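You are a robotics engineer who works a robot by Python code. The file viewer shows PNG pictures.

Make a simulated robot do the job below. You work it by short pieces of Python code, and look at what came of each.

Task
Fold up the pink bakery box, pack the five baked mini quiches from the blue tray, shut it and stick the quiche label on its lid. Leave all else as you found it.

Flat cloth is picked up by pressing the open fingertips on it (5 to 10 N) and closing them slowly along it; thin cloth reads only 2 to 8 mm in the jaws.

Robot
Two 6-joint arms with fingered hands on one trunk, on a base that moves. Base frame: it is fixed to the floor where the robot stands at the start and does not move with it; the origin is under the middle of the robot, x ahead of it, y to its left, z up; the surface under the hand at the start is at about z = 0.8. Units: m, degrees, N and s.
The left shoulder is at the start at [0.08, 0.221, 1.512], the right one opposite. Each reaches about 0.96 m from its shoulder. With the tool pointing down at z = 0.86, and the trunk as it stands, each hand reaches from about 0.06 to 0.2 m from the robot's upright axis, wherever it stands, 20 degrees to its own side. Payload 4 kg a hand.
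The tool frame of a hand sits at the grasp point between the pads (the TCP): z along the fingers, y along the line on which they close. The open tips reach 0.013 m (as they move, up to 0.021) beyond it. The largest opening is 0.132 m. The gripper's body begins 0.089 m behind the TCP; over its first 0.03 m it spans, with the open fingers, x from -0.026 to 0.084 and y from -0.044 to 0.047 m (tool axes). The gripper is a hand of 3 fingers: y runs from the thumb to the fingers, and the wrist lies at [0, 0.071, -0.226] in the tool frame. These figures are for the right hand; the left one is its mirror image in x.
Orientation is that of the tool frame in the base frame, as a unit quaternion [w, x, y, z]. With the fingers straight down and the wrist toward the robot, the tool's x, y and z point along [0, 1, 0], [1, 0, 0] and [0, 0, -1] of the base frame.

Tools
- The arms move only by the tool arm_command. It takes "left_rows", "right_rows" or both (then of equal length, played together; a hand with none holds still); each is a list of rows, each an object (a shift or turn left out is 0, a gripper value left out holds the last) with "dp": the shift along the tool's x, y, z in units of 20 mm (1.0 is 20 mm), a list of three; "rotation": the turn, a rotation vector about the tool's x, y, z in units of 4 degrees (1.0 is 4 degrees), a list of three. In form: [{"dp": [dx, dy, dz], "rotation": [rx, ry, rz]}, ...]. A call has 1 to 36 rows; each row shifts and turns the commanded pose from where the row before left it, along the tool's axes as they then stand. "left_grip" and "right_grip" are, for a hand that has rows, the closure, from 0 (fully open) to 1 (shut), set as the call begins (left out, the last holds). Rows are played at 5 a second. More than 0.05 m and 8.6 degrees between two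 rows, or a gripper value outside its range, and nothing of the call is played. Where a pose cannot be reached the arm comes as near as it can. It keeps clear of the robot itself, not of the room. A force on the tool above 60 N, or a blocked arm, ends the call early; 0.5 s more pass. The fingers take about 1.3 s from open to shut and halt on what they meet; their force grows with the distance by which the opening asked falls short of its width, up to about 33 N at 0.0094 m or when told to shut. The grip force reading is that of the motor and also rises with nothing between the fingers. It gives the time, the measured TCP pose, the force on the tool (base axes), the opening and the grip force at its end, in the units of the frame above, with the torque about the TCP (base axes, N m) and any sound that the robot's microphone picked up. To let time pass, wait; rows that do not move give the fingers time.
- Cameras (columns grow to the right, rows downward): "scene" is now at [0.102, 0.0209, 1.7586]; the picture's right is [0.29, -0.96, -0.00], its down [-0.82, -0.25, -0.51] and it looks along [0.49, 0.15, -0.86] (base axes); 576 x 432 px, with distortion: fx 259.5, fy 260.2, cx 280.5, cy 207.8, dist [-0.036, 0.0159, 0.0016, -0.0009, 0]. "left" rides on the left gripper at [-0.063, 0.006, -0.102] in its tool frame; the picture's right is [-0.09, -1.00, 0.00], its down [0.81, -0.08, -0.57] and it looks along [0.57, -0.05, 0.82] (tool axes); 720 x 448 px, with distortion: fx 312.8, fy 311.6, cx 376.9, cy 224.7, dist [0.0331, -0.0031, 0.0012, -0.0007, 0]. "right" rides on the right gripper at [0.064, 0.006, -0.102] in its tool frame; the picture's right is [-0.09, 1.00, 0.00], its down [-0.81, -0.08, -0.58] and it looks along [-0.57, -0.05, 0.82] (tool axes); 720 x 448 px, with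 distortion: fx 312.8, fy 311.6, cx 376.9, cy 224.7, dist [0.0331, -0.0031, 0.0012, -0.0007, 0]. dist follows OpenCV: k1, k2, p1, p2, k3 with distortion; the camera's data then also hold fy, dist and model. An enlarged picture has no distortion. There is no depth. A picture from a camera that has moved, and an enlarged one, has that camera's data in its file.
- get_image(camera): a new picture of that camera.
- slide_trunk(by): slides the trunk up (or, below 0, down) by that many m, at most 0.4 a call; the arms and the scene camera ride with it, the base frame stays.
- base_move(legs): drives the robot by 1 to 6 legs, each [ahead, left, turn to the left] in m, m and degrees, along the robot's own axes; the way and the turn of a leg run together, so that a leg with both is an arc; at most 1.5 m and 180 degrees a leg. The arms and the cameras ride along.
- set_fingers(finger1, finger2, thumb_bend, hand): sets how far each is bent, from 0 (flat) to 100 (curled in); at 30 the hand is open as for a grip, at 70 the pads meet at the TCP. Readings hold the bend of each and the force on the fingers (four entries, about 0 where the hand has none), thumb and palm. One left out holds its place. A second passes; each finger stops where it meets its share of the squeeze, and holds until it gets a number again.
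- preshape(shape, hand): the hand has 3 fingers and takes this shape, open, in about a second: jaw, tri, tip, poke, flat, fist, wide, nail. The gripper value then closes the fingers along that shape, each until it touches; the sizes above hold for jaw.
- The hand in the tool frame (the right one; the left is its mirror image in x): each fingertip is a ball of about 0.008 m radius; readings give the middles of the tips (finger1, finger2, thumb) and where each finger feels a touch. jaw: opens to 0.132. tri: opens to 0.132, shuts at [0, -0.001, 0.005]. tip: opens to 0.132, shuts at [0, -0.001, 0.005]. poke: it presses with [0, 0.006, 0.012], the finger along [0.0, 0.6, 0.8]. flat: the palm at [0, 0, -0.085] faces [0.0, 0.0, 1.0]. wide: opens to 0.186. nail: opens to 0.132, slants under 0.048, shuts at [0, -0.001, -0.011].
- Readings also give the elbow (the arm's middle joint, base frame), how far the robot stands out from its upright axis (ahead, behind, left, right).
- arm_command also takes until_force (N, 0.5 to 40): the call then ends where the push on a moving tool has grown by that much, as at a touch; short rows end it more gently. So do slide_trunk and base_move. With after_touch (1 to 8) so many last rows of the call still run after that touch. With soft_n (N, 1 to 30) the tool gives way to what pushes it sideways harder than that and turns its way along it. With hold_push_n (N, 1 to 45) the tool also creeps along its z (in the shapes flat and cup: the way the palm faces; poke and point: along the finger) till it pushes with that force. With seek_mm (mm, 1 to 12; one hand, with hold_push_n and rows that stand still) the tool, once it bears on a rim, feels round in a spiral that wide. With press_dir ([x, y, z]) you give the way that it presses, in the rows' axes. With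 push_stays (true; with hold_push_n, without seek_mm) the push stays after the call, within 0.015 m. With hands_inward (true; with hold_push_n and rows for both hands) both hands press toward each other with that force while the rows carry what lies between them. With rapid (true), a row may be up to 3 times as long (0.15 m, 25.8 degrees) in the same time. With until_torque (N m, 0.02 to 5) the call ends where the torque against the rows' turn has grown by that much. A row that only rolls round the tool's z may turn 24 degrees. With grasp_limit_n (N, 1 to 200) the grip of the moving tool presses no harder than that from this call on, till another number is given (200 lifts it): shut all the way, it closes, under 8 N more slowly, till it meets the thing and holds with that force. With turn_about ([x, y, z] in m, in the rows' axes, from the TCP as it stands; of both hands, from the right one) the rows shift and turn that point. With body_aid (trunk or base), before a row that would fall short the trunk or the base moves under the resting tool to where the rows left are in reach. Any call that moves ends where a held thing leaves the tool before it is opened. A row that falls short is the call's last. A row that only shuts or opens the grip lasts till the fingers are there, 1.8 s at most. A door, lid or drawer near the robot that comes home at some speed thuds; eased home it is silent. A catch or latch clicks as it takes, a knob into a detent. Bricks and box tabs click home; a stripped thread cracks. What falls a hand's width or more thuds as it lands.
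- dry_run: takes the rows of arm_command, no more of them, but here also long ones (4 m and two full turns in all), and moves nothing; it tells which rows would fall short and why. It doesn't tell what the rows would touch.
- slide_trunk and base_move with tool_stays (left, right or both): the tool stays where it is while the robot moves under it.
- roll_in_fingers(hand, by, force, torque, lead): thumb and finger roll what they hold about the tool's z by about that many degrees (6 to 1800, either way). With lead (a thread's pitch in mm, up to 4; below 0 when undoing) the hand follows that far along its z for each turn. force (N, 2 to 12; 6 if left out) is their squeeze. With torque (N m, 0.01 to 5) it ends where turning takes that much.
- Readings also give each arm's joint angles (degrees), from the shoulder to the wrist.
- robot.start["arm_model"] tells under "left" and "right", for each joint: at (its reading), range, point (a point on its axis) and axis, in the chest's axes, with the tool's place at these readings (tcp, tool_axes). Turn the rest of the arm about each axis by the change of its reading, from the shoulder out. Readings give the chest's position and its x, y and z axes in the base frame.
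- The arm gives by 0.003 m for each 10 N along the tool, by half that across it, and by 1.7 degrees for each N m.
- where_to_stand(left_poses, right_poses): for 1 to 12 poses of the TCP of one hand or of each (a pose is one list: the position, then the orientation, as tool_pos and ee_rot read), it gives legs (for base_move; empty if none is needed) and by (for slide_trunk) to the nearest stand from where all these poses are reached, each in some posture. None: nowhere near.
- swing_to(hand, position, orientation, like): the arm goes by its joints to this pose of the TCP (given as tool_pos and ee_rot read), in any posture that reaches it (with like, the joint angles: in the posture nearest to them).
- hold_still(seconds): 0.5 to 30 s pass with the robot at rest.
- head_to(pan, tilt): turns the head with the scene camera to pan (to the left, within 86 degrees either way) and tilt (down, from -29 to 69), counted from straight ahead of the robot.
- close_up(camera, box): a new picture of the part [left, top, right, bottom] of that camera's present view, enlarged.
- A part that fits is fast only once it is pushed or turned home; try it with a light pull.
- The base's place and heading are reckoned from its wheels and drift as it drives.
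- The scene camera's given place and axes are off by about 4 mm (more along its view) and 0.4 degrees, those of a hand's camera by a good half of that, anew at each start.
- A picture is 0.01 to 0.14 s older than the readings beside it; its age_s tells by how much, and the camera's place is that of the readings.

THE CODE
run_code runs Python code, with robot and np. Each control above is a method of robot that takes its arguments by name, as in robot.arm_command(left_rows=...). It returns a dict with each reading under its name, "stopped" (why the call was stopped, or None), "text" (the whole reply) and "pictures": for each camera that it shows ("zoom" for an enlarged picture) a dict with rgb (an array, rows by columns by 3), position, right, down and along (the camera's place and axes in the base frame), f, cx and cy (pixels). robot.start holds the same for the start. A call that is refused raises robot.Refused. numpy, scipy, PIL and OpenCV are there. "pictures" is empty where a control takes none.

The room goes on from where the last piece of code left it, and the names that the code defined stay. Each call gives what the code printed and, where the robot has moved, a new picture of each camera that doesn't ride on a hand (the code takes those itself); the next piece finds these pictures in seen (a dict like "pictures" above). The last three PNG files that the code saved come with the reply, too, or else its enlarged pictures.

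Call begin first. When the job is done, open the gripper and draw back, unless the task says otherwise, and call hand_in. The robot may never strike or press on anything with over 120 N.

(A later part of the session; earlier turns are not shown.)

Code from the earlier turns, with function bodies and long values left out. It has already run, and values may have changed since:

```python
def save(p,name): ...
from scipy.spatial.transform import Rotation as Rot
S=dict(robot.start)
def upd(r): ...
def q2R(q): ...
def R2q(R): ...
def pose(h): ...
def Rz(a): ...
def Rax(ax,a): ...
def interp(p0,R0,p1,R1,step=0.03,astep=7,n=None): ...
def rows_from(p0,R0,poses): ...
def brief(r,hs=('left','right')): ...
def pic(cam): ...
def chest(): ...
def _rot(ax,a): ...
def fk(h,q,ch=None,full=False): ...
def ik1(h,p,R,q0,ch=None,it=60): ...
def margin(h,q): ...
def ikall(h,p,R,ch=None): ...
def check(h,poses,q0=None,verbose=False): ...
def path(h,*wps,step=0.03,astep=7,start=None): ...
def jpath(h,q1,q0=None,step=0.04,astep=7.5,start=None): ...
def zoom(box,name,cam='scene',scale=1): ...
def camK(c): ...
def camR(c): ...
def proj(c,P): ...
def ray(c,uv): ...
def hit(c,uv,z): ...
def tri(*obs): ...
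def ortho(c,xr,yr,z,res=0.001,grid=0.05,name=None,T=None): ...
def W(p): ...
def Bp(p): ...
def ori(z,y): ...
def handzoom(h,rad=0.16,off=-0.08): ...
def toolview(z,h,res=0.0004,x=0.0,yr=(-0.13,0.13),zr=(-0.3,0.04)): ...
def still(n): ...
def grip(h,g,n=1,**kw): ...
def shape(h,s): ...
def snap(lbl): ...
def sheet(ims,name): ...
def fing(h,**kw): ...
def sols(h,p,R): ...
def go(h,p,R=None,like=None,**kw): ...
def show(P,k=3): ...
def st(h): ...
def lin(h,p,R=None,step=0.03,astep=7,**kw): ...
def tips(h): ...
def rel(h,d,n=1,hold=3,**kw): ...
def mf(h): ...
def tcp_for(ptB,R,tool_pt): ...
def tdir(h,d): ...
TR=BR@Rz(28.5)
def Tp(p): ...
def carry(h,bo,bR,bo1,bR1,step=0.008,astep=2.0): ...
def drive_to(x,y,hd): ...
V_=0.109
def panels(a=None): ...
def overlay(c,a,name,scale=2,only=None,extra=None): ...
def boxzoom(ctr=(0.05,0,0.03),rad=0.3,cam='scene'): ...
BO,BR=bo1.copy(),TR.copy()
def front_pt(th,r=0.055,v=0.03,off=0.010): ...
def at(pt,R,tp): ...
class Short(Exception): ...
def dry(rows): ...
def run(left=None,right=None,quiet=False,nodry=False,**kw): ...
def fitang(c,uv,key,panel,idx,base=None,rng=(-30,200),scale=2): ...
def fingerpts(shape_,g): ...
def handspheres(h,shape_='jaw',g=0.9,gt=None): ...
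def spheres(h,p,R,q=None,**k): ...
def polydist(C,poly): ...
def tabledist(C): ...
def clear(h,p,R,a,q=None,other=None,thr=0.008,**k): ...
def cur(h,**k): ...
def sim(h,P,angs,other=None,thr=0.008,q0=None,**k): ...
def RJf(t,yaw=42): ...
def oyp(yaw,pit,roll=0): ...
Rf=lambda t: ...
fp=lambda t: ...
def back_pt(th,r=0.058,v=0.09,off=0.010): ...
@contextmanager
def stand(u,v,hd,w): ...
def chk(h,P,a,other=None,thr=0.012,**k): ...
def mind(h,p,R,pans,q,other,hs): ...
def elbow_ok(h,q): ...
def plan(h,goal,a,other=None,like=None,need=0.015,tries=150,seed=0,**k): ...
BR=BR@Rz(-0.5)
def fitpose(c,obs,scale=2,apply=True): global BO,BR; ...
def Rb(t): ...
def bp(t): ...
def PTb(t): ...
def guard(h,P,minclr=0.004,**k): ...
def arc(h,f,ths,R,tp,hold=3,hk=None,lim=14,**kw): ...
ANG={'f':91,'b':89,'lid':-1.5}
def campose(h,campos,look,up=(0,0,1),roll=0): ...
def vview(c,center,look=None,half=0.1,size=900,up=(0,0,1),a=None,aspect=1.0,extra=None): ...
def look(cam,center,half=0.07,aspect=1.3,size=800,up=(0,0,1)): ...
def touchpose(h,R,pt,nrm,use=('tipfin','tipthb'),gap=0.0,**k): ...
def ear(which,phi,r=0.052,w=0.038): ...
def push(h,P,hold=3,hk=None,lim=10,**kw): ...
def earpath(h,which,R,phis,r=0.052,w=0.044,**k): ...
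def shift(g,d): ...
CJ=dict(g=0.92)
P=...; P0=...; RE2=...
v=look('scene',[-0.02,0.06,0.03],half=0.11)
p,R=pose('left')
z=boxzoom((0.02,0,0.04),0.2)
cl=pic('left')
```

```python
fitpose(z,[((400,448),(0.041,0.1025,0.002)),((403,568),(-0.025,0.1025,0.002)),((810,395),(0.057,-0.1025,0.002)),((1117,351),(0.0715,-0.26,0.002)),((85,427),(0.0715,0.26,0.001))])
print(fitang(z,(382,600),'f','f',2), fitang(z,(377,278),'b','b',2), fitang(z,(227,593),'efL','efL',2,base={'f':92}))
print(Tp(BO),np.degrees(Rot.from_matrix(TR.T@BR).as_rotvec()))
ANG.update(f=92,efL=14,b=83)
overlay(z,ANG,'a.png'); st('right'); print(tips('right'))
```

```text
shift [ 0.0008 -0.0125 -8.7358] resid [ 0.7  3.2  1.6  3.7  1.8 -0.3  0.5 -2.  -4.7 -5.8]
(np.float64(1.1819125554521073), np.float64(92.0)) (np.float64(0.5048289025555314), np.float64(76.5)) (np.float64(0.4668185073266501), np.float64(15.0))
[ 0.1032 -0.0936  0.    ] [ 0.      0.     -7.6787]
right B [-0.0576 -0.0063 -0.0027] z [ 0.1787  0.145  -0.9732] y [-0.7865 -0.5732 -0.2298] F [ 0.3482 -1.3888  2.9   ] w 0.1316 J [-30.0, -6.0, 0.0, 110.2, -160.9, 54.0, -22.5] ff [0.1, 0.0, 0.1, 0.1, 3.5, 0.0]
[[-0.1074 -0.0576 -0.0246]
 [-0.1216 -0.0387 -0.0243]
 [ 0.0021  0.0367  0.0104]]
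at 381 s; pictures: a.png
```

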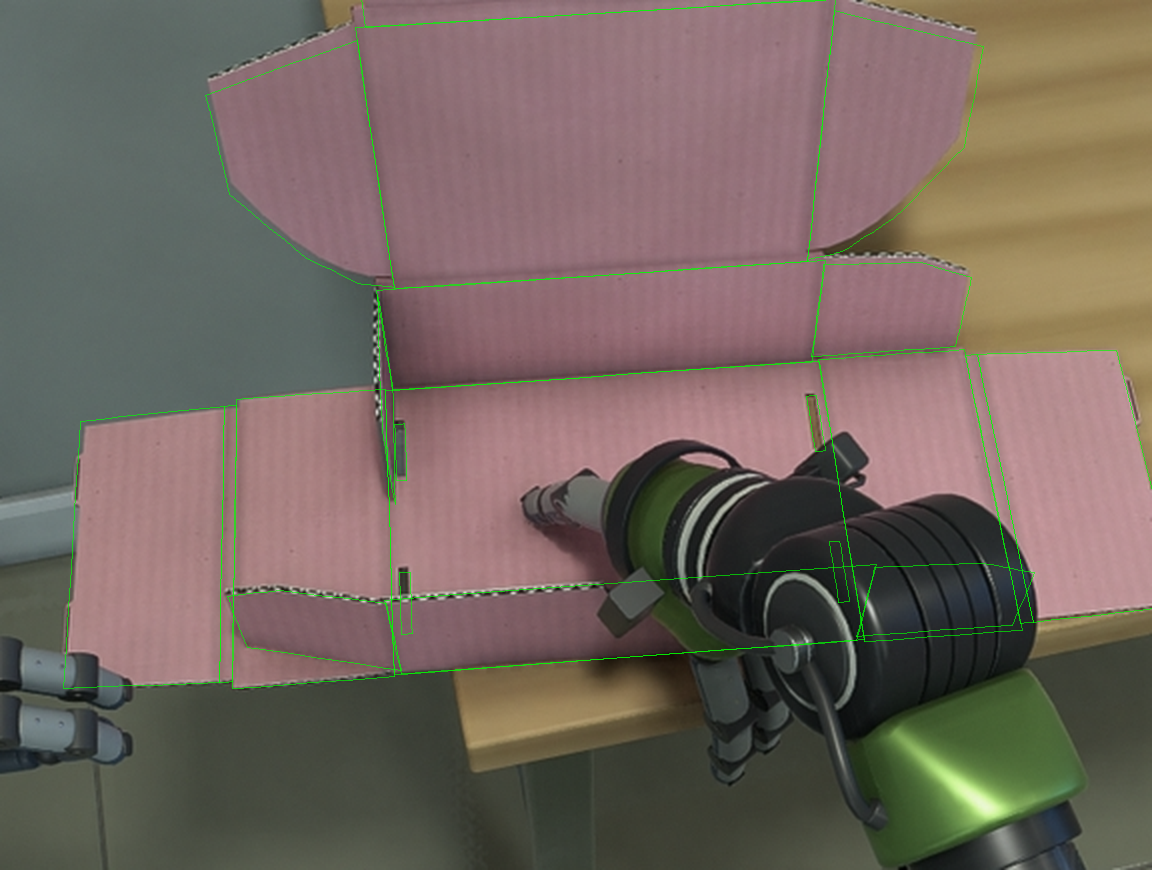

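```python
ANG.update(b=81)
def hold(h,p,R,F=14,g=0.5):
    p=np.array(p,float)
    run(**{h:path(h,(W([p[0],p[1],0.026]),R),step=0.025)},quiet=True)
    run(**{h:path(h,(W([p[0],p[1],0.005]),R),step=0.002)},until_force=4.0,quiet=True)
    r=upd(robot.arm_command(**{h+'_rows':still(7)},hold_push_n=F)); st(h)
P=path('right',(pose('right')[0]+np.array([0,0,0.125]),None),step=0.025); print(chk('right',P,ANG,None,thr=0.0,g=0))
run(right=P,quiet=True)
RV=ori([0,0,-1],[0,-1,0]); grip('right',0.6)
P=plan('right',(W([-0.022,-0.035,0.11]),RV),ANG,cur('left',**CJ),g=0.6); run(right=P,quiet=True)
print(clear('right',W([-0.022,-0.035,0.016]),RV,ANG,thr=0.02,g=0.6))
hold('right',[-0.022,-0.035],RV)
RT_=ori([0.22,-0.1,-1],[-0.35,1,0]); OT=dict(g=0)
phis=[0,15,40,65,90,110,130]
P=earpath('left','efL',RT_,phis,r=0.058,w=0.016,use=('tipthb',),g=0); ss=ikall('left',*P[0]); print([np.round(s).astype(int).tolist() for s in ss])
sim('left',P,[dict(ANG,efL=max(f,15)) for f in phis],cur('right',g=0.6),thr=0.008,q0=ss[-1],g=0);
z=boxzoom((0.02,0,0.04),0.2); overlay(z,ANG,'a.png')
```

```text
([], array([ -29.9675,    0.9204,    0.    ,  124.77  , -164.    ,   74.7165,  -15.2796]))
plan right try 4 rows 9 q1 [ -22.   18.  103. -138.  108.  -62.] end clearance 0.042
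tipfin/base:1 tipthb/base:2 tipfin/table:3 tipthb/table:4 fin2/base:5 fin2/table:7 thb2/base:8 thb2/table:10
right B [-0.0221 -0.038   0.0169] z [ 0.0001 -0.004  -1.    ] y [ 0.0005 -1.      0.004 ] F [-3.5186  0.4788 14.7   ] w 0.0524 J [-21.8, 13.4, 0.0, 94.5, -140.4, 97.9, -71.6] ff [3.6, 4.3, 0.0, 0.0, 6.6, 0.0]
[[32, -25, 0, 128, 49, -92, 93], [32, -25, 0, 128, -131, 92, -87]]
0 [-0.1091  0.2339  0.0079] [  32  -25  128 -131   92  -87]  tipthb/oL:8
1 [-0.0938  0.2344  0.0079] [  31  -22  126 -131   92  -86]  tipthb/efL:0 thb2/efL:3 tipthb/oL:6
2 [-0.0697  0.2263  0.0079] [  27  -19  124 -132   90  -83]  tipthb/efL:0 thb2/efL:3 tipthb/oL:6
3 [-0.0512  0.2089  0.0079] [  23  -17  122 -133   87  -80]  tipthb/efL:0 thb2/efL:3 tipthb/oL:6
4 [-0.0418  0.1852  0.0079] [  18  -16  121 -135   84  -76]  fin2/iL:-6 tipfin/iL:-1 tipthb/efL:0 thb2/efL:2 tipthb/oL:6 tipthb/base:7
5 [-0.0421  0.1648  0.0079] [  13  -16  121 -136   81  -73]  fin2/iL:-6 tipfin/iL:-1 tipthb/efL:0 thb2/efL:2 thb1/efL:6 tipthb/base:6
6 [-0.0494  0.1458  0.0079] [   9  -17  122 -138   78  -71]  fin2/iL:-6 tipfin/iL:-1 tipthb/efL:0 thb2/efL:1 thb1/efL:1 thb0/efL:6 tipthb/base:6
at 392 s; pictures: scene, a.png
```

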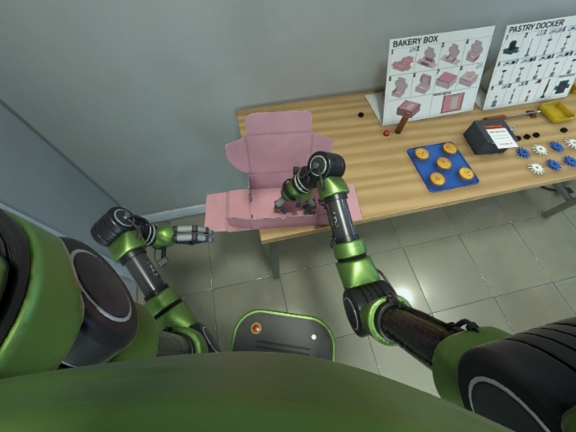

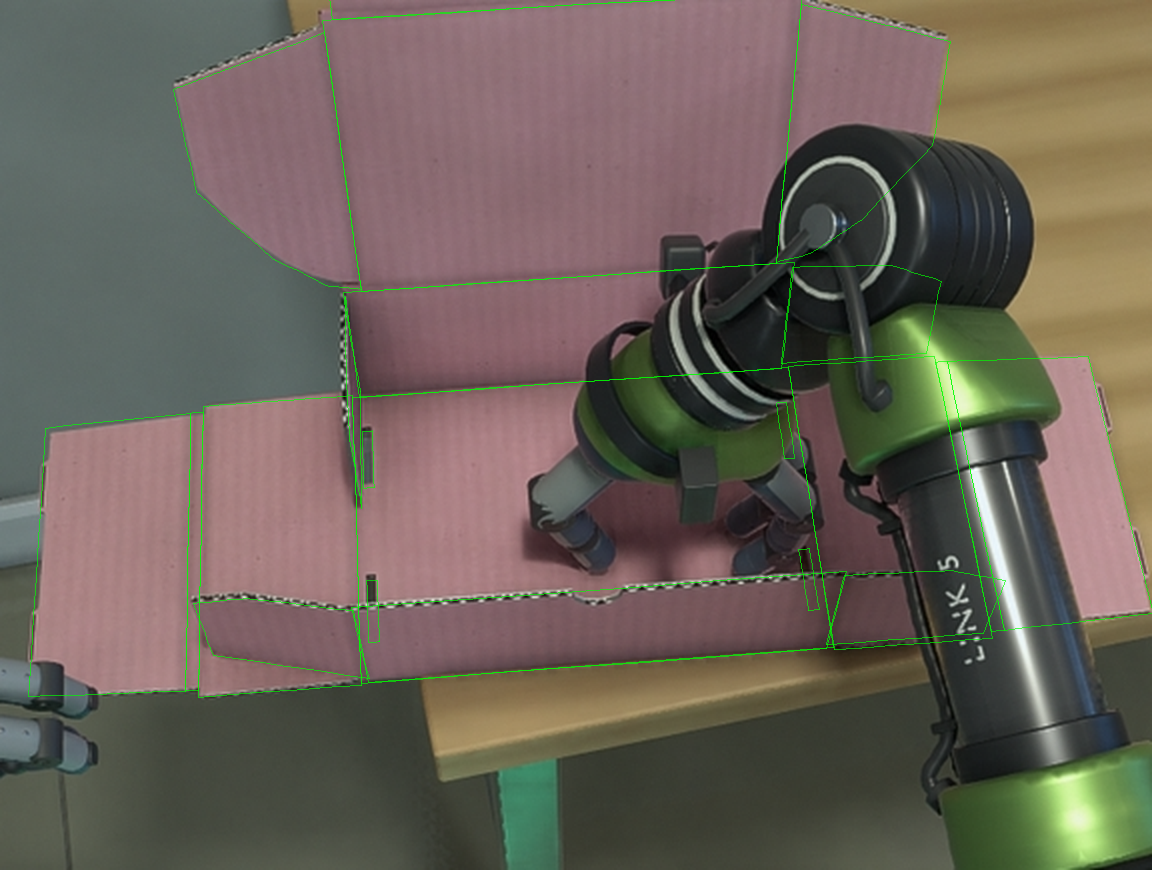

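```python
RT_=ori([0.17,0.06,-1],[0.0,1,0])
E=lambda ph:earpath('left','efL',RT_,ph,r=0.058,w=0.016,use=('tipthb',),g=0)
phis=[3,15,40,65,90,110,130]; P=E(phis); ss=ikall('left',*P[0])
sim('left',P,[dict(ANG,efL=max(f,15)) for f in phis],cur('right',g=0.6),thr=0.008,q0=ss[-1],g=0)
lin('left',Bp(pose('left')[0])+np.array([0.03,0.0,0.03]),oyp(-85,22,6))
P0=plan('left',shift(P[0],[0,0,0.1]),ANG,cur('right',g=0.6),like=ss[-1],**CJ); run(left=P0,quiet=True); grip('left',0)
P1=path('left',P[0],step=0.02); print(chk('left',P1,ANG,cur('right',g=0.6),thr=0.006,g=0)); print(dry({'left':rows_from(*pose('left'),P1+P)})[:200])
```

```text
0 [-0.0842  0.238   0.0243] [  22  -16  127 -141  105  -90]  tipthb/oL:7
1 [-0.0719  0.2381  0.0243] [  22  -14  126 -141  105  -90]  tipthb/efL:0 thb2/efL:2 tipthb/oL:6 thb1/efL:6
2 [-0.0478  0.23    0.0243] [  20  -10  122 -141  104  -88]  tipthb/efL:0 thb2/efL:2 tipthb/oL:6 thb1/efL:8
3 [-0.0293  0.2126  0.0243] [  16   -8  120 -142  103  -85]  tipthb/efL:0 thb2/efL:2 tipthb/oL:6 thb1/efL:8
4 [-0.0199  0.1889  0.0243] [  12   -6  119 -143  100  -82]  tipthb/efL:0 thb2/efL:2 thb1/efL:6 tipthb/oL:6 tipthb/base:7
5 [-0.0202  0.1685  0.0243] [   8   -6  119 -144   98  -79]  tipthb/efL:0 thb2/efL:1 thb1/efL:3 tipthb/base:6
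6 [-0.0275  0.1495  0.0243] [   5   -7  119 -145   96  -76]  thb1/efL:0 tipthb/efL:0 thb2/efL:1 tipthb/base:6 thb0/efL:8
Traceback (most recent call last):
  File "code79", line 6, in <module>
    lin('left',Bp(pose('left')[0])+np.array([0.03,0.0,0.03]),oyp(-85,22,6))
    ~~~^^^^^^^^^^^^^^^^^^^^^^^^^^^^^^^^^^^^^^^^^^^^^^^^^^^^^^^^^^^^^^^^^^^^
  File "code20", line 5, in lin
    if e>2e-3: raise Exception(f'unreachable {e} {m} {q}')
               ^^^^^^^^^^^^^^^^^^^^^^^^^^^^^^^^^^^^^^^^^^^
Exception: unreachable 0.014766251269756439 0.0 [  43.2156   -7.5769    0.      119.0835 -149.4723  115.       73.6109]
at 392 s; pictures: none, as the robot has not moved
```

```python
pre=shift(P[0],[-0.01,0.05,0.02])
P0=plan('left',pre,ANG,cur('right',g=0.6),like=ss[-1],g=0.5); run(left=P0,quiet=True); grip('left',0); st('left')
P1=path('left',P[0],step=0.02); print(chk('left',P1,ANG,cur('right',g=0.6),thr=0.006,g=0)); print(dry({'left':rows_from(*pose('left'),P1+P)})[:200])
```

```text
plan left try 0 rows 25 q1 [  33.  -14.  129. -138.  115.  -96.] end clearance 0.033
left B [-0.0937  0.2864  0.046 ] z [ 0.1719  0.0652 -0.983 ] y [-0.012   0.9979  0.0641] F [-0.1103  0.2964 -0.1   ] w 0.1312 J [33.3, -14.6, 0.0, 130.4, -138.4, 114.8, -95.4] ff [0.1, 0.1, 0.0, 0.0, 0.1, 0.0]
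([], array([  22.415 ,  -15.6782,    0.    ,  127.2799, -140.7613,  105.4122,  -90.0823]))
every row is in reach
left fingertips at the last pose, as now bent (base frame): [[0.507, 0.941, 0.825], [0.483, 0.942, 0.821], [0.491, 0.792, 0.816]]
at 399 s; pictures: scene
```

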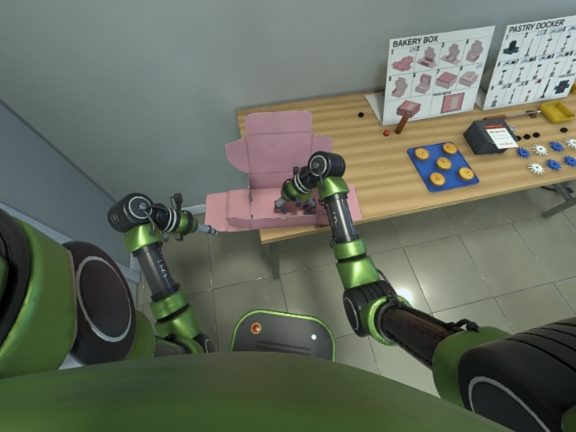

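```python
run(left=P1,quiet=True)
push('left',E(np.linspace(3,50,10)),hk=OT,lim=4)
v=look('scene',[-0.02,0.09,0.04],half=0.1); overlay(v,dict(ANG,efL=50),'a.png',scale=1)
if np.linalg.norm(mf('left'))<3:
    push('left',E(np.linspace(50,100,10)),hk=OT,lim=3)
    v=look('scene',[-0.02,0.09,0.04],half=0.1); overlay(v,dict(ANG,efL=100),'b.png',scale=1)
```

```text
push F [-0.377   0.4873  0.22  ] ff [0.0, 0.0, 0.0, 0.0, 0.9, 0.1] [None, None, [-0.0062, -0.0839, 0.01]] | other F [-3.3 -1.  13.5]
push F [-0.0548  0.7185  0.17  ] ff [0.1, 0.1, 0.0, 0.0, 0.7, 0.1] [None, None, [0.0052, -0.0839, 0.0089]] | other F [-1.9 -0.3 14.4]
at 406 s; pictures: scene, a.png, b.png
```

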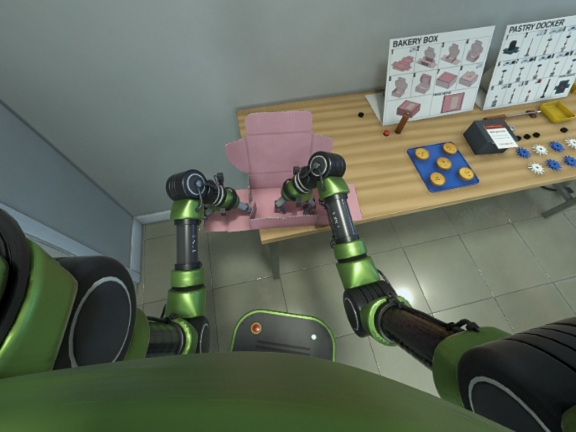

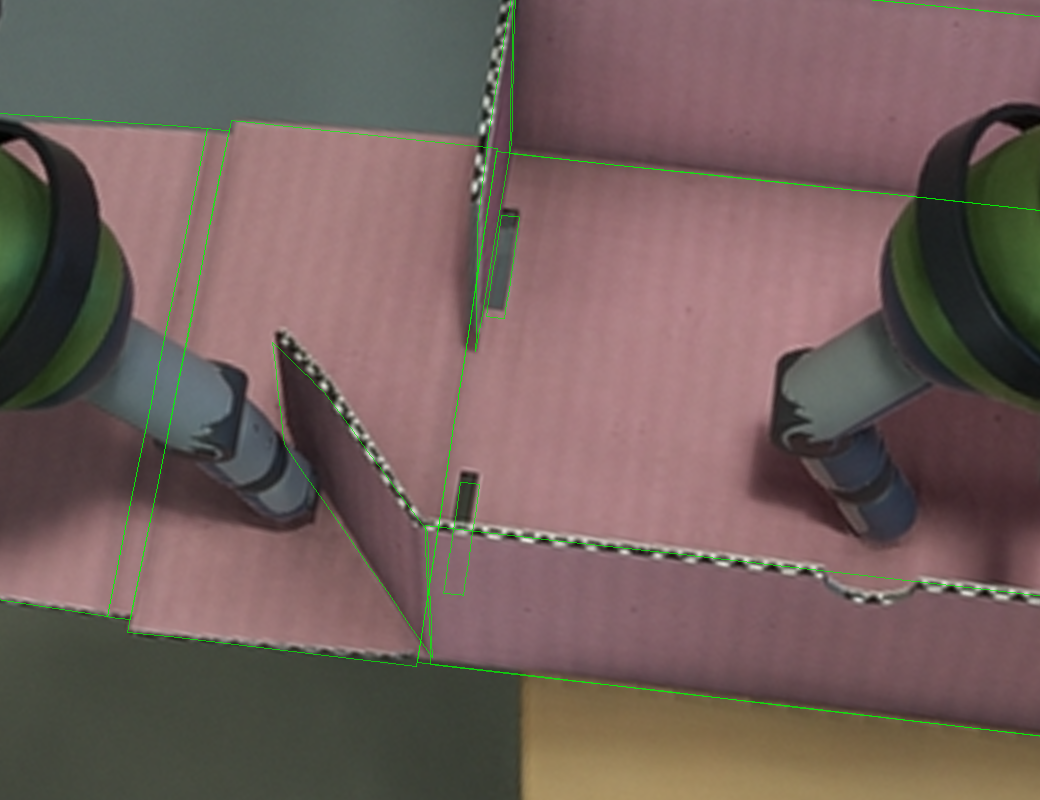

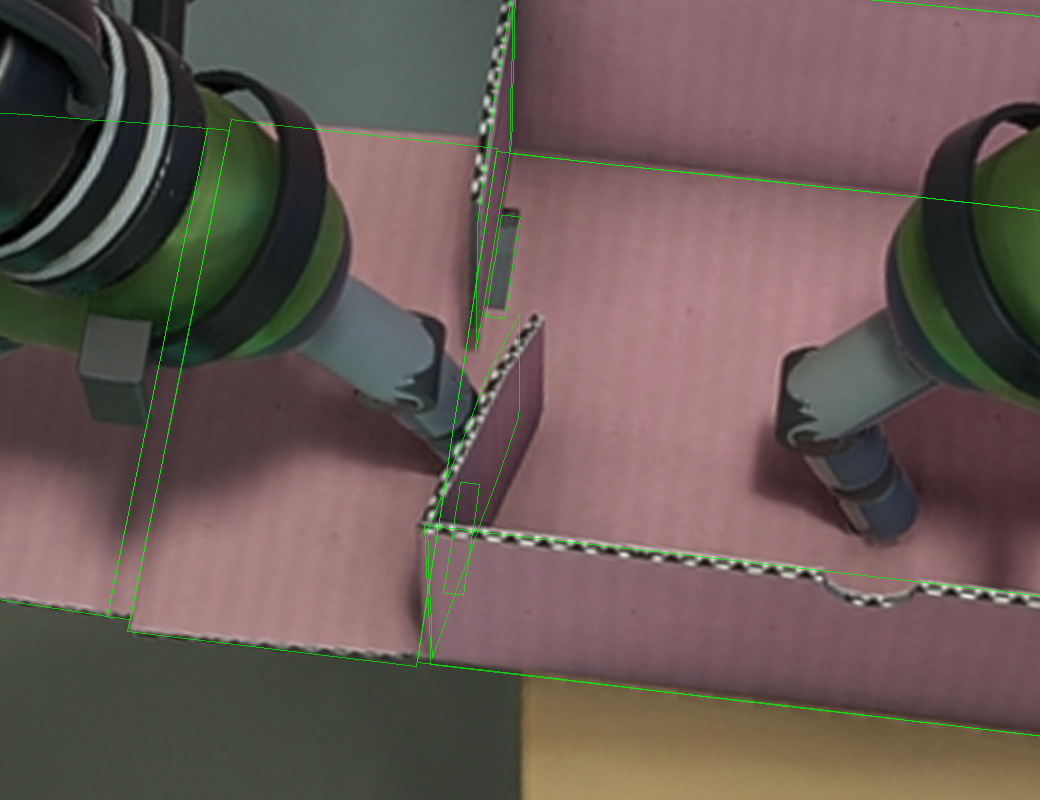

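```python
push('left',E(np.linspace(100,126,7)),hk=OT,lim=3)
push('left',E(np.linspace(126,65,8)),hk=OT,lim=3)
ANG['efL']=90
v=look('scene',[-0.0,0.09,0.04],half=0.1); overlay(v,ANG,'a.png',scale=1)
```

```text
push F [0.3797 1.1738 0.07  ] ff [0.1, 0.0, 0.0, 0.1, 0.9, 0.0] [None, None, [0.0043, -0.0824, 0.0019]] | other F [-1.9  0.3 12.7]
push F [-0.6634  0.3773 -0.06  ] ff [0.0, 0.0, 0.0, 0.0, 0.0, 0.1] None | other F [-0.2 -0.3 12.8]
at 412 s; pictures: scene, a.png
```

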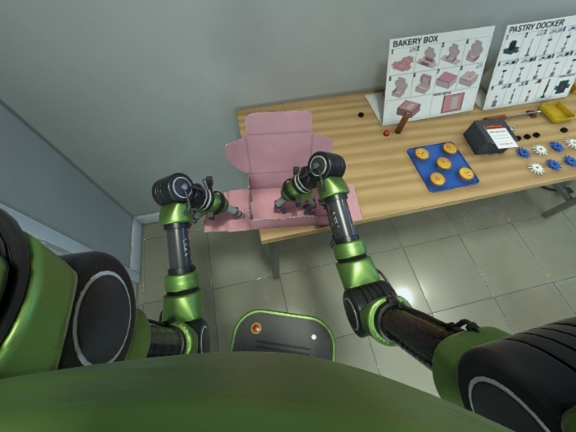

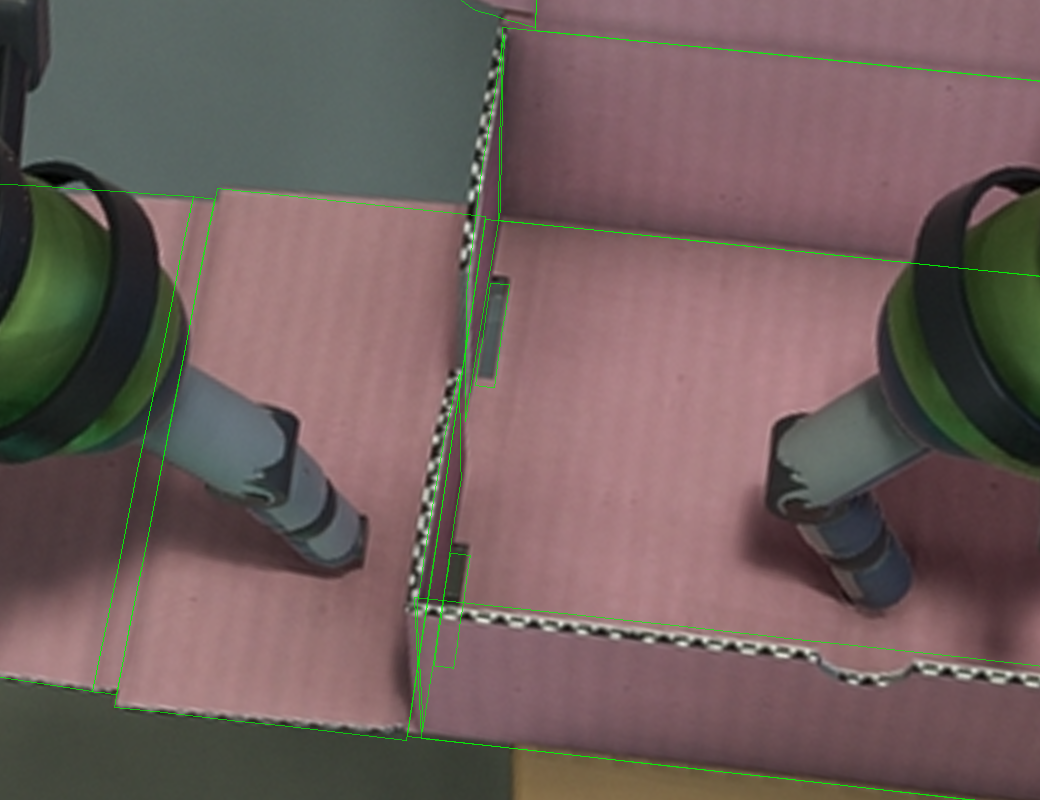

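```python
ANG['f']=89
run(left=path('left',shift(pose('left'),[0,0.09,0.025])),quiet=True)
r=upd(robot.slide_trunk(by=0.06,tool_stays='both')); print(r['stopped']); st('left'); st('right')
def sideR(sv,tilt,yaw=0):
    "tool down, y outward; tilt>0 leans the hand outward so z points in toward the box"
    t=np.radians(tilt); return BR@Rz(yaw)@BR.T@ori([0,-sv*np.sin(t),-np.cos(t)],[0,sv*np.cos(t),-np.sin(t)])
FT2=np.array([0,0.011,0.004]); HK=dict(g=0.92,gt=0.0)
def hookpt(a,sv=1,R=0.126): return np.array([-0.005,sv*(V_+R*np.cos(np.radians(a))),0.001+R*np.sin(np.radians(a))])
Rh=lambda a:sideR(1,np.interp(a,[0,100],[52,35]))
aa=[-9,0,15,30,50,70,90,102]
P=[at(hookpt(a),Rh(a),FT2) for a in aa]
sim('left',P,[dict(ANG,oL=max(0,min(90,a-9)) if a>12 else 0,iL=min(30,max(0,a*2.2+8))) for a in aa],cur('right',g=0.6),thr=0.008,**HK);
```

```text
None
left B [-0.0285  0.3017  0.0475] z [ 0.1663  0.057  -0.9844] y [-0.0091  0.9984  0.0563] F [ 0.8168 -0.4721  0.5   ] w 0.1317 J [31.8, -6.5, 0.0, 113.3, -140.5, 107.3, -100.5] ff [0.1, 0.0, 0.0, 0.0, 0.0, 0.1]
right B [-0.0221 -0.0379  0.0175] z [ 0.0021 -0.004  -1.    ] y [-0.0055 -1.      0.004 ] F [-1.7782 -0.6618 13.1   ] w 0.0527 J [-21.8, 12.3, 0.0, 86.1, -140.8, 90.3, -77.3] ff [1.3, 6.7, 0.1, 0.0, 5.3, 0.0]
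0 [-0.005   0.2298 -0.0076] [  40   14   55  -99  115 -113] UNREACH 
1 [-0.005   0.2314  0.0121] [  41   12   61  -97  115 -108] UNREACH tipfin/iL:-2 fin2/iL:-0 fin1/iL:4
2 [-0.005   0.2266  0.0446] [  40    9   72  -95  115 -100] UNREACH tipfin/iL:-3 fin2/iL:1
3 [-0.005   0.2135  0.0748] [ 37   6  82 -94 115 -93]  tipfin/iL:-3 fin2/iL:2
4 [-0.005   0.1848  0.108 ] [ 33   4  93 -94 111 -85]  tipfin/iL:-3 fin2/iL:3
5 [-0.005   0.1463  0.1295] [ 27   2 101 -97 106 -79]  tipfin/iL:-3 fin2/iL:3
6 [-0.005   0.1026  0.1368] [  19    1  105 -101  100  -76]  tipfin/iL:-3 fin2/iL:2
7 [-0.005   0.0761  0.1338] [  15    1  106 -104   96  -74]  tipfin/iL:-9 fin2/iL:-4 tipthb/o-palm:10
at 415 s; pictures: scene
```

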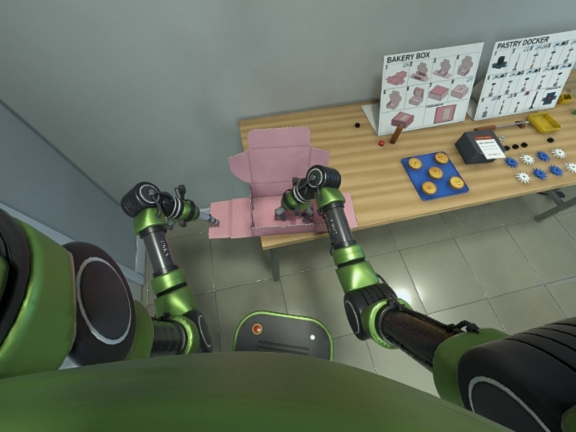

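```python
Rh=lambda a:sideR(1,np.interp(a,[0,100],[48,35]),np.interp(a,[0,70],[25,8]))
hp=lambda a:hookpt(a,R=np.interp(a,[0,40],[0.134,0.127]))
P=[at(hp(a),Rh(a),FT2) for a in aa]
q=sim('left',P,[dict(ANG,oL=max(0,min(90,a-9)) if a>12 else 0,iL=min(30,max(0,a*2.2+8))) for a in aa],cur('right',g=0.6),thr=0.008,**HK)
fing('left',finger1=67,finger2=67,thumb_bend=32)
P0=plan('left',shift(P[0],[-0.015,0.045,0]),ANG,cur('right',g=0.6),**HK)
print(dry({'left':rows_from(*pose('left'),P0+P)})[:300])
```

```text
0 [-0.0031  0.2374 -0.0091] [  45   -2   77  -94   96 -105]  
1 [-0.0031  0.239   0.0119] [  45   -3   82  -94   97 -102]  tipfin/iL:-2 fin2/iL:-0 fin1/iL:2
2 [-0.0033  0.2315  0.0457] [ 43  -3  89 -95  99 -95]  tipfin/iL:-3 fin2/iL:0
3 [-0.0034  0.2156  0.0759] [ 40  -3  95 -96 100 -89]  tipfin/iL:-4 fin2/iL:-0
4 [-0.0038  0.1852  0.1086] [ 34  -3 102 -97 100 -82]  tipfin/iL:-5 fin2/iL:0
5 [-0.0042  0.1464  0.1304] [ 27  -2 106 -99  99 -77]  tipfin/iL:-4 fin2/iL:1
6 [-0.0041  0.1026  0.1377] [  19   -3  110 -104   93  -73]  tipfin/iL:-4 fin2/iL:1
7 [-0.0041  0.0759  0.1348] [  14   -3  110 -106   89  -72]  tipfin/iL:-8 fin2/iL:-5
[62.0, 61.0, 32.0] [[-0.0114, 0.0199, 0.0092], [0.0119, 0.0205, 0.0085], [0.0, -0.0707, 0.003]] [0.0, 0.0, 0.0, 0.0, 0.1, 0.1] None
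plan left try 0 rows 9 q1 [  52.    0.   75.  -96.  103. -106.] end clearance 0.021
every row is in reach
left fingertips at the last pose, as now bent (base frame): [[0.524, 0.805, 0.917], [0.5, 0.803, 0.916], [0.52, 0.732, 0.973]]
at 416 s; pictures: scene
```

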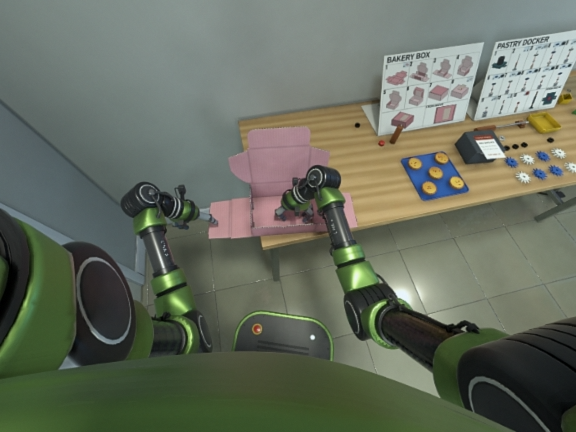

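```python
run(left=P0,quiet=True); print(S['left_fingertips'])
run(left=path('left',P[0],step=0.015),quiet=True); st('left')
HP=lambda aa:[at(hp(a),Rh(a),FT2) for a in aa]
push('left',HP(np.linspace(-9,30,10)),hk=HK,lim=5)
push('left',HP(np.linspace(30,70,10)),hk=HK,lim=5)
v=look('scene',[-0.0,0.11,0.06],half=0.12); overlay(v,dict(ANG,oL=60,iL=30),'a.png',scale=1)
cl=pic('left'); save(cl,'b.png')
```

```text
[[-0.0113, 0.0129, 0.0046], [0.0122, 0.0129, 0.0047], [0.0, -0.0707, 0.003]]
left B [-0.0048  0.2406 -0.0101] z [ 0.3177 -0.6749 -0.666 ] y [-0.2802  0.6041 -0.746 ] F [ 0.3998  0.0138 -0.7   ] w 0.0702 J [45.5, -2.7, 0.0, 77.9, -93.8, 97.3, -105.3] ff [0.0, 0.1, 0.0, 0.0, 0.0, 0.1]
push F [-0.3143  0.6996 -0.84  ] ff [0.0, 0.8, 0.0, 0.0, 0.0, 0.1] [None, [0.013, 0.0088, 0.0042], None] | other F [-0.9 -1.2 12. ]
push F [ 0.0896  0.3033 -0.8   ] ff [0.1, 0.9, 0.0, 0.0, 0.0, 0.0] [None, [0.0132, 0.0022, 0.0054], None] | other F [ 0.  -0.1  3.3]
Traceback (most recent call last):
  File "code85", line 6, in <module>
    push('left',HP(np.linspace(30,70,10)),hk=HK,lim=5)
    ~~~~^^^^^^^^^^^^^^^^^^^^^^^^^^^^^^^^^^^^^^^^^^^^^^
  File "code70", line 8, in push
    if r['stopped']: raise Short(r['stopped'])
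                     ^^^^^^^^^^^^^^^^^^^^^^^^^
Short: stopped in row 2 (left hand): the held thing left the tool; the commanded pose is now the measured one
at 426 s; pictures: scene
```

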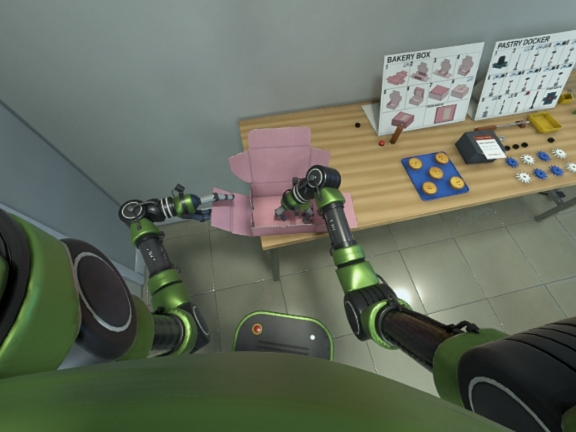

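```python
def repress(h,F=14): 
    r=upd(robot.arm_command(**{h+'_rows':still(6)},hold_push_n=F,press_dir=tdir(h,[0,0,-1]))); st(h)
repress('right'); st('left'); print(S['left_fingertips'],tips('left'))
v=look('scene',[-0.0,0.13,0.04],half=0.13); overlay(v,dict(ANG,oL=25,iL=25),'a.png',scale=1)
cl=pic('left'); save(cl,'b.png')
```

```text
right B [-0.0215 -0.0366  0.0171] z [ 0.002 -0.002 -1.   ] y [-0.0075 -1.      0.002 ] F [-3.3876 -0.4172 13.    ] w 0.0536 J [-21.8, 12.4, 0.0, 85.9, -140.8, 90.2, -77.4] ff [0.0, 5.4, 0.0, 0.0, 7.6, 0.1]
left B [-0.0031  0.2146  0.0766] z [ 0.2081 -0.6624 -0.7197] y [-0.2226  0.6844 -0.6943] F [ 0.2998  0.0104 -0.5   ] w 0.0704 J [39.7, -3.8, 0.0, 96.3, -95.6, 99.7, -88.2] ff [0.5, 0.1, 0.0, 0.0, 0.0, 0.0]
[[-0.0117, 0.0133, 0.0063], [0.0113, 0.0202, 0.0058], [0.0, -0.0707, 0.003]] [[ 0.0064  0.2231  0.0628]
 [-0.0171  0.2211  0.0585]
 [ 0.0133  0.1642  0.1235]]
at 428 s; pictures: scene, a.png, b.png
```

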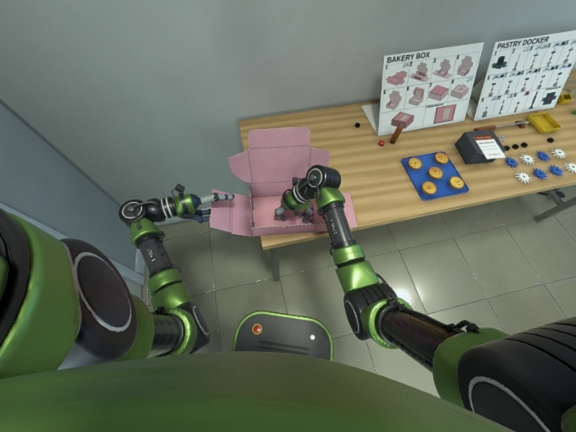

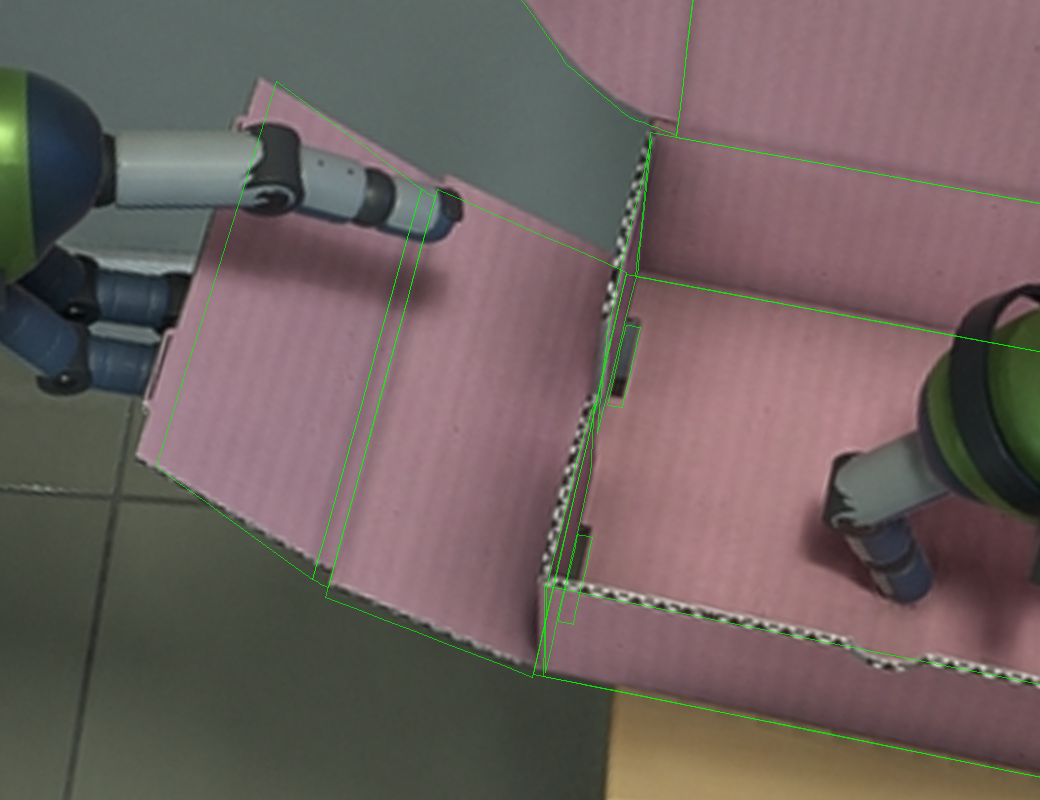

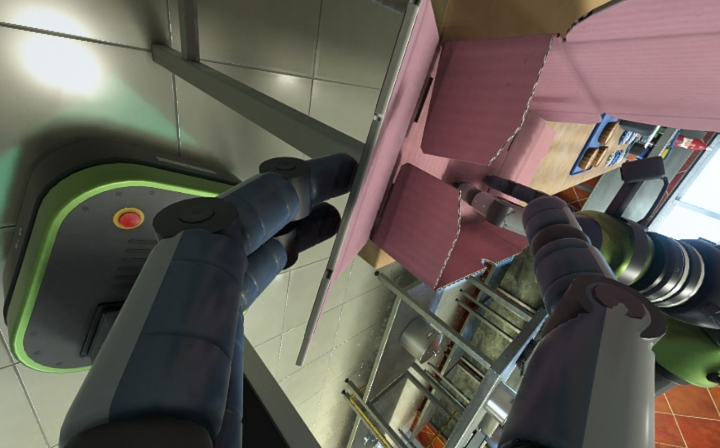

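```python
def pushseq(h,Pf,vals,hk,lim=5,F=14):
    o='right' if h=='left' else 'left'
    for a,b in zip(vals,vals[1:]):
        for k in range(3):
            P=Pf(np.linspace(a,b,max(2,int(abs(b-a)/4)+1)))
            i=int(np.argmin([np.linalg.norm(p-pose(h)[0]) for p,R in P])) if k else 0
            try: push(h,P[min(i+1,len(P)-1):],hk=hk,lim=lim); break
            except Short as e:
                if 'held thing' not in str(e): raise
                print('   (held-thing notice)'); repress(o,F)
pushseq('left',HP,[32,60,80],HK)
v=look('scene',[-0.0,0.11,0.06],half=0.12); overlay(v,dict(ANG,oL=75,iL=20),'a.png',scale=1)
cl=pic('left'); save(cl,'b.png'); print(S['left_fingertips'])
```

```text
push F [-0.1052  0.7268 -0.52  ] ff [0.0, 0.8, 0.0, 0.0, 0.0, 0.0] [None, [0.0142, 0.0052, 0.0065], None] | other F [-3.4 -0.9 13.4]
push F [-0.0518  0.9188  0.15  ] ff [0.6, 0.0, 0.1, 0.1, 0.0, 0.1] [[-0.01, 0.0079, 0.0102], None, None] | other F [-2.2 -0.3 13. ]
[[-0.0123, 0.0129, 0.0049], [0.0124, 0.0227, 0.0082], [0.0, -0.0707, 0.003]]
at 435 s; pictures: scene, a.png, b.png
```

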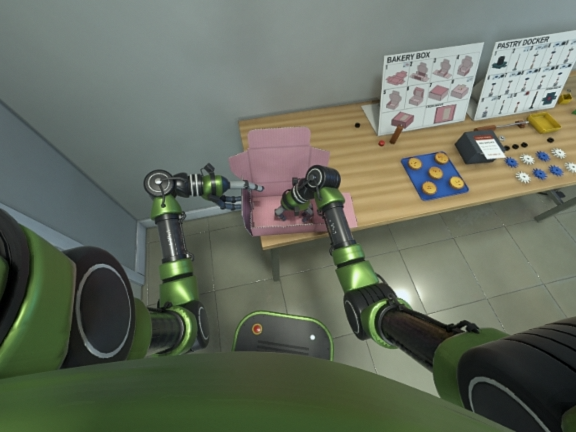

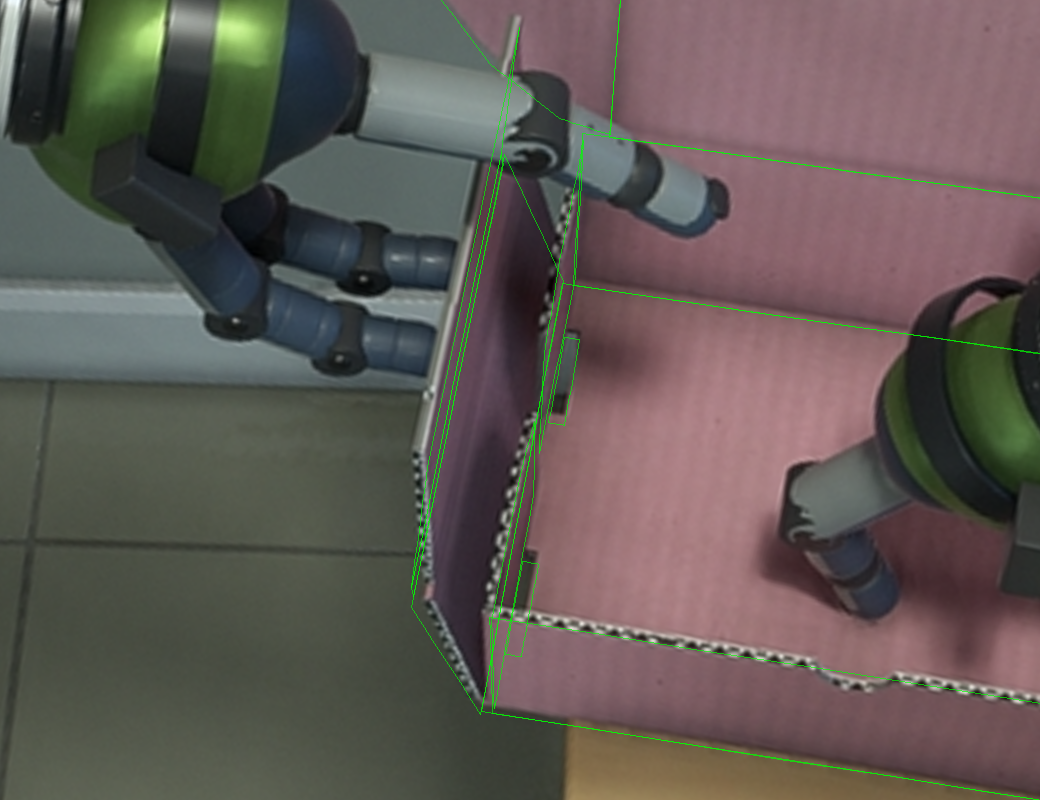

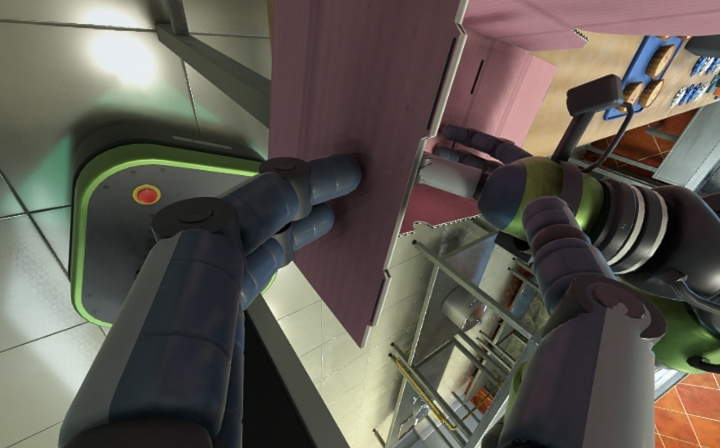

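```python
pushseq('left',HP,[80,102],HK)
v=look('scene',[-0.0,0.10,0.06],half=0.12); overlay(v,dict(ANG,oL=90,iL=30),'a.png',scale=1)
p,R=pose('left')
run(left=path('left',(p+BR@np.array([0,0.08,0.0]),None),(p+BR@np.array([0,0.2,0.02]),None),step=0.015),quiet=True)
v=look('scene',[-0.0,0.11,0.06],half=0.12); overlay(v,dict(ANG,oL=58,iL=0),'b.png',scale=1)
cl=pic('left'); save(cl,'c.png')
```

```text
push F [-0.2114  1.7738  2.14  ] ff [0.1, 2.8, 0.1, 0.0, 0.0, 0.0] [None, [0.0164, 0.0196, 0.0165], None] | other F [-3.2 -0.7 12.3]
Traceback (most recent call last):
  File "code88", line 5, in <module>
    run(left=path('left',(p+BR@np.array([0,0.08,0.0]),None),(p+BR@np.array([0,0.2,0.02]),None),step=0.015),quiet=True)
    ~~~^^^^^^^^^^^^^^^^^^^^^^^^^^^^^^^^^^^^^^^^^^^^^^^^^^^^^^^^^^^^^^^^^^^^^^^^^^^^^^^^^^^^^^^^^^^^^^^^^^^^^^^^^^^^^^^
  File "code40", line 17, in run
    if 'fall short' in t: raise Short(t)
                          ^^^^^^^^^^^^^^
Short: left hand would fall short: row 15 (row 15: joint 5 at its end (1 is at the shoulder); short by 0.008 m and 0.0 degrees; the last pose is in reach with the trunk moved by 0.05 m; with body_aid the robot looks for a place from which the rows are in reach)
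left fingertips at the last pose, as now bent (base frame): [[0.531, 1.0, 0.945], [0.507, 1.002, 0.939], [0.526, 0.931, 0.994]]
at 438 s; pictures: scene, a.png
```

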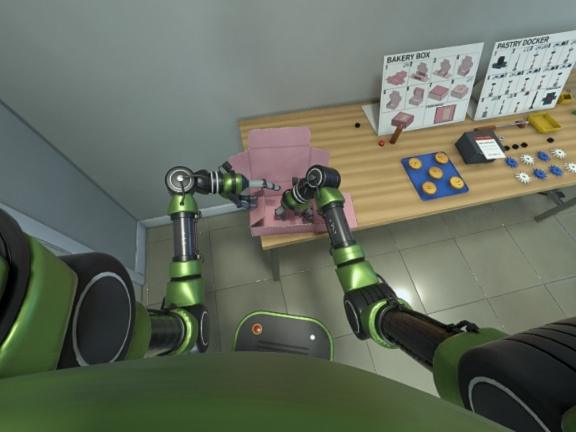

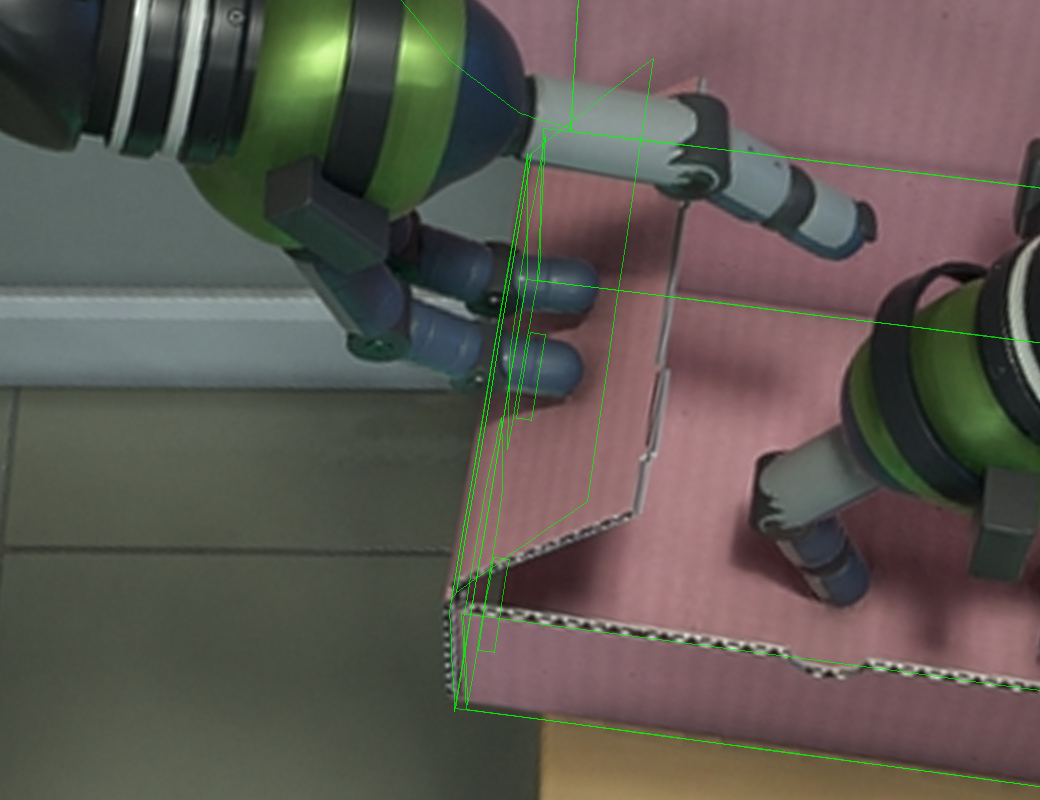

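```python
p,R=pose('left')
run(left=path('left',(p+BR@np.array([0,0.07,0.0]),None),(p+BR@np.array([0,0.16,0.0]),None),step=0.015),quiet=True); st('left')
v=look('scene',[-0.0,0.11,0.06],half=0.12); overlay(v,dict(ANG,oL=58,iL=10),'b.png',scale=1)
cl=pic('left'); save(cl,'c.png')
```

```text
left B [-0.0024  0.235   0.1363] z [ 0.0766 -0.5712 -0.8172] y [-0.1147  0.8092 -0.5763] F [-0.4032  0.0861  0.4   ] w 0.0707 J [38.6, 2.5, 0.0, 104.5, -99.6, 111.2, -77.0] ff [0.1, 0.0, 0.0, 0.0, 0.1, 0.0]
at 441 s; pictures: scene, b.png, c.png
```

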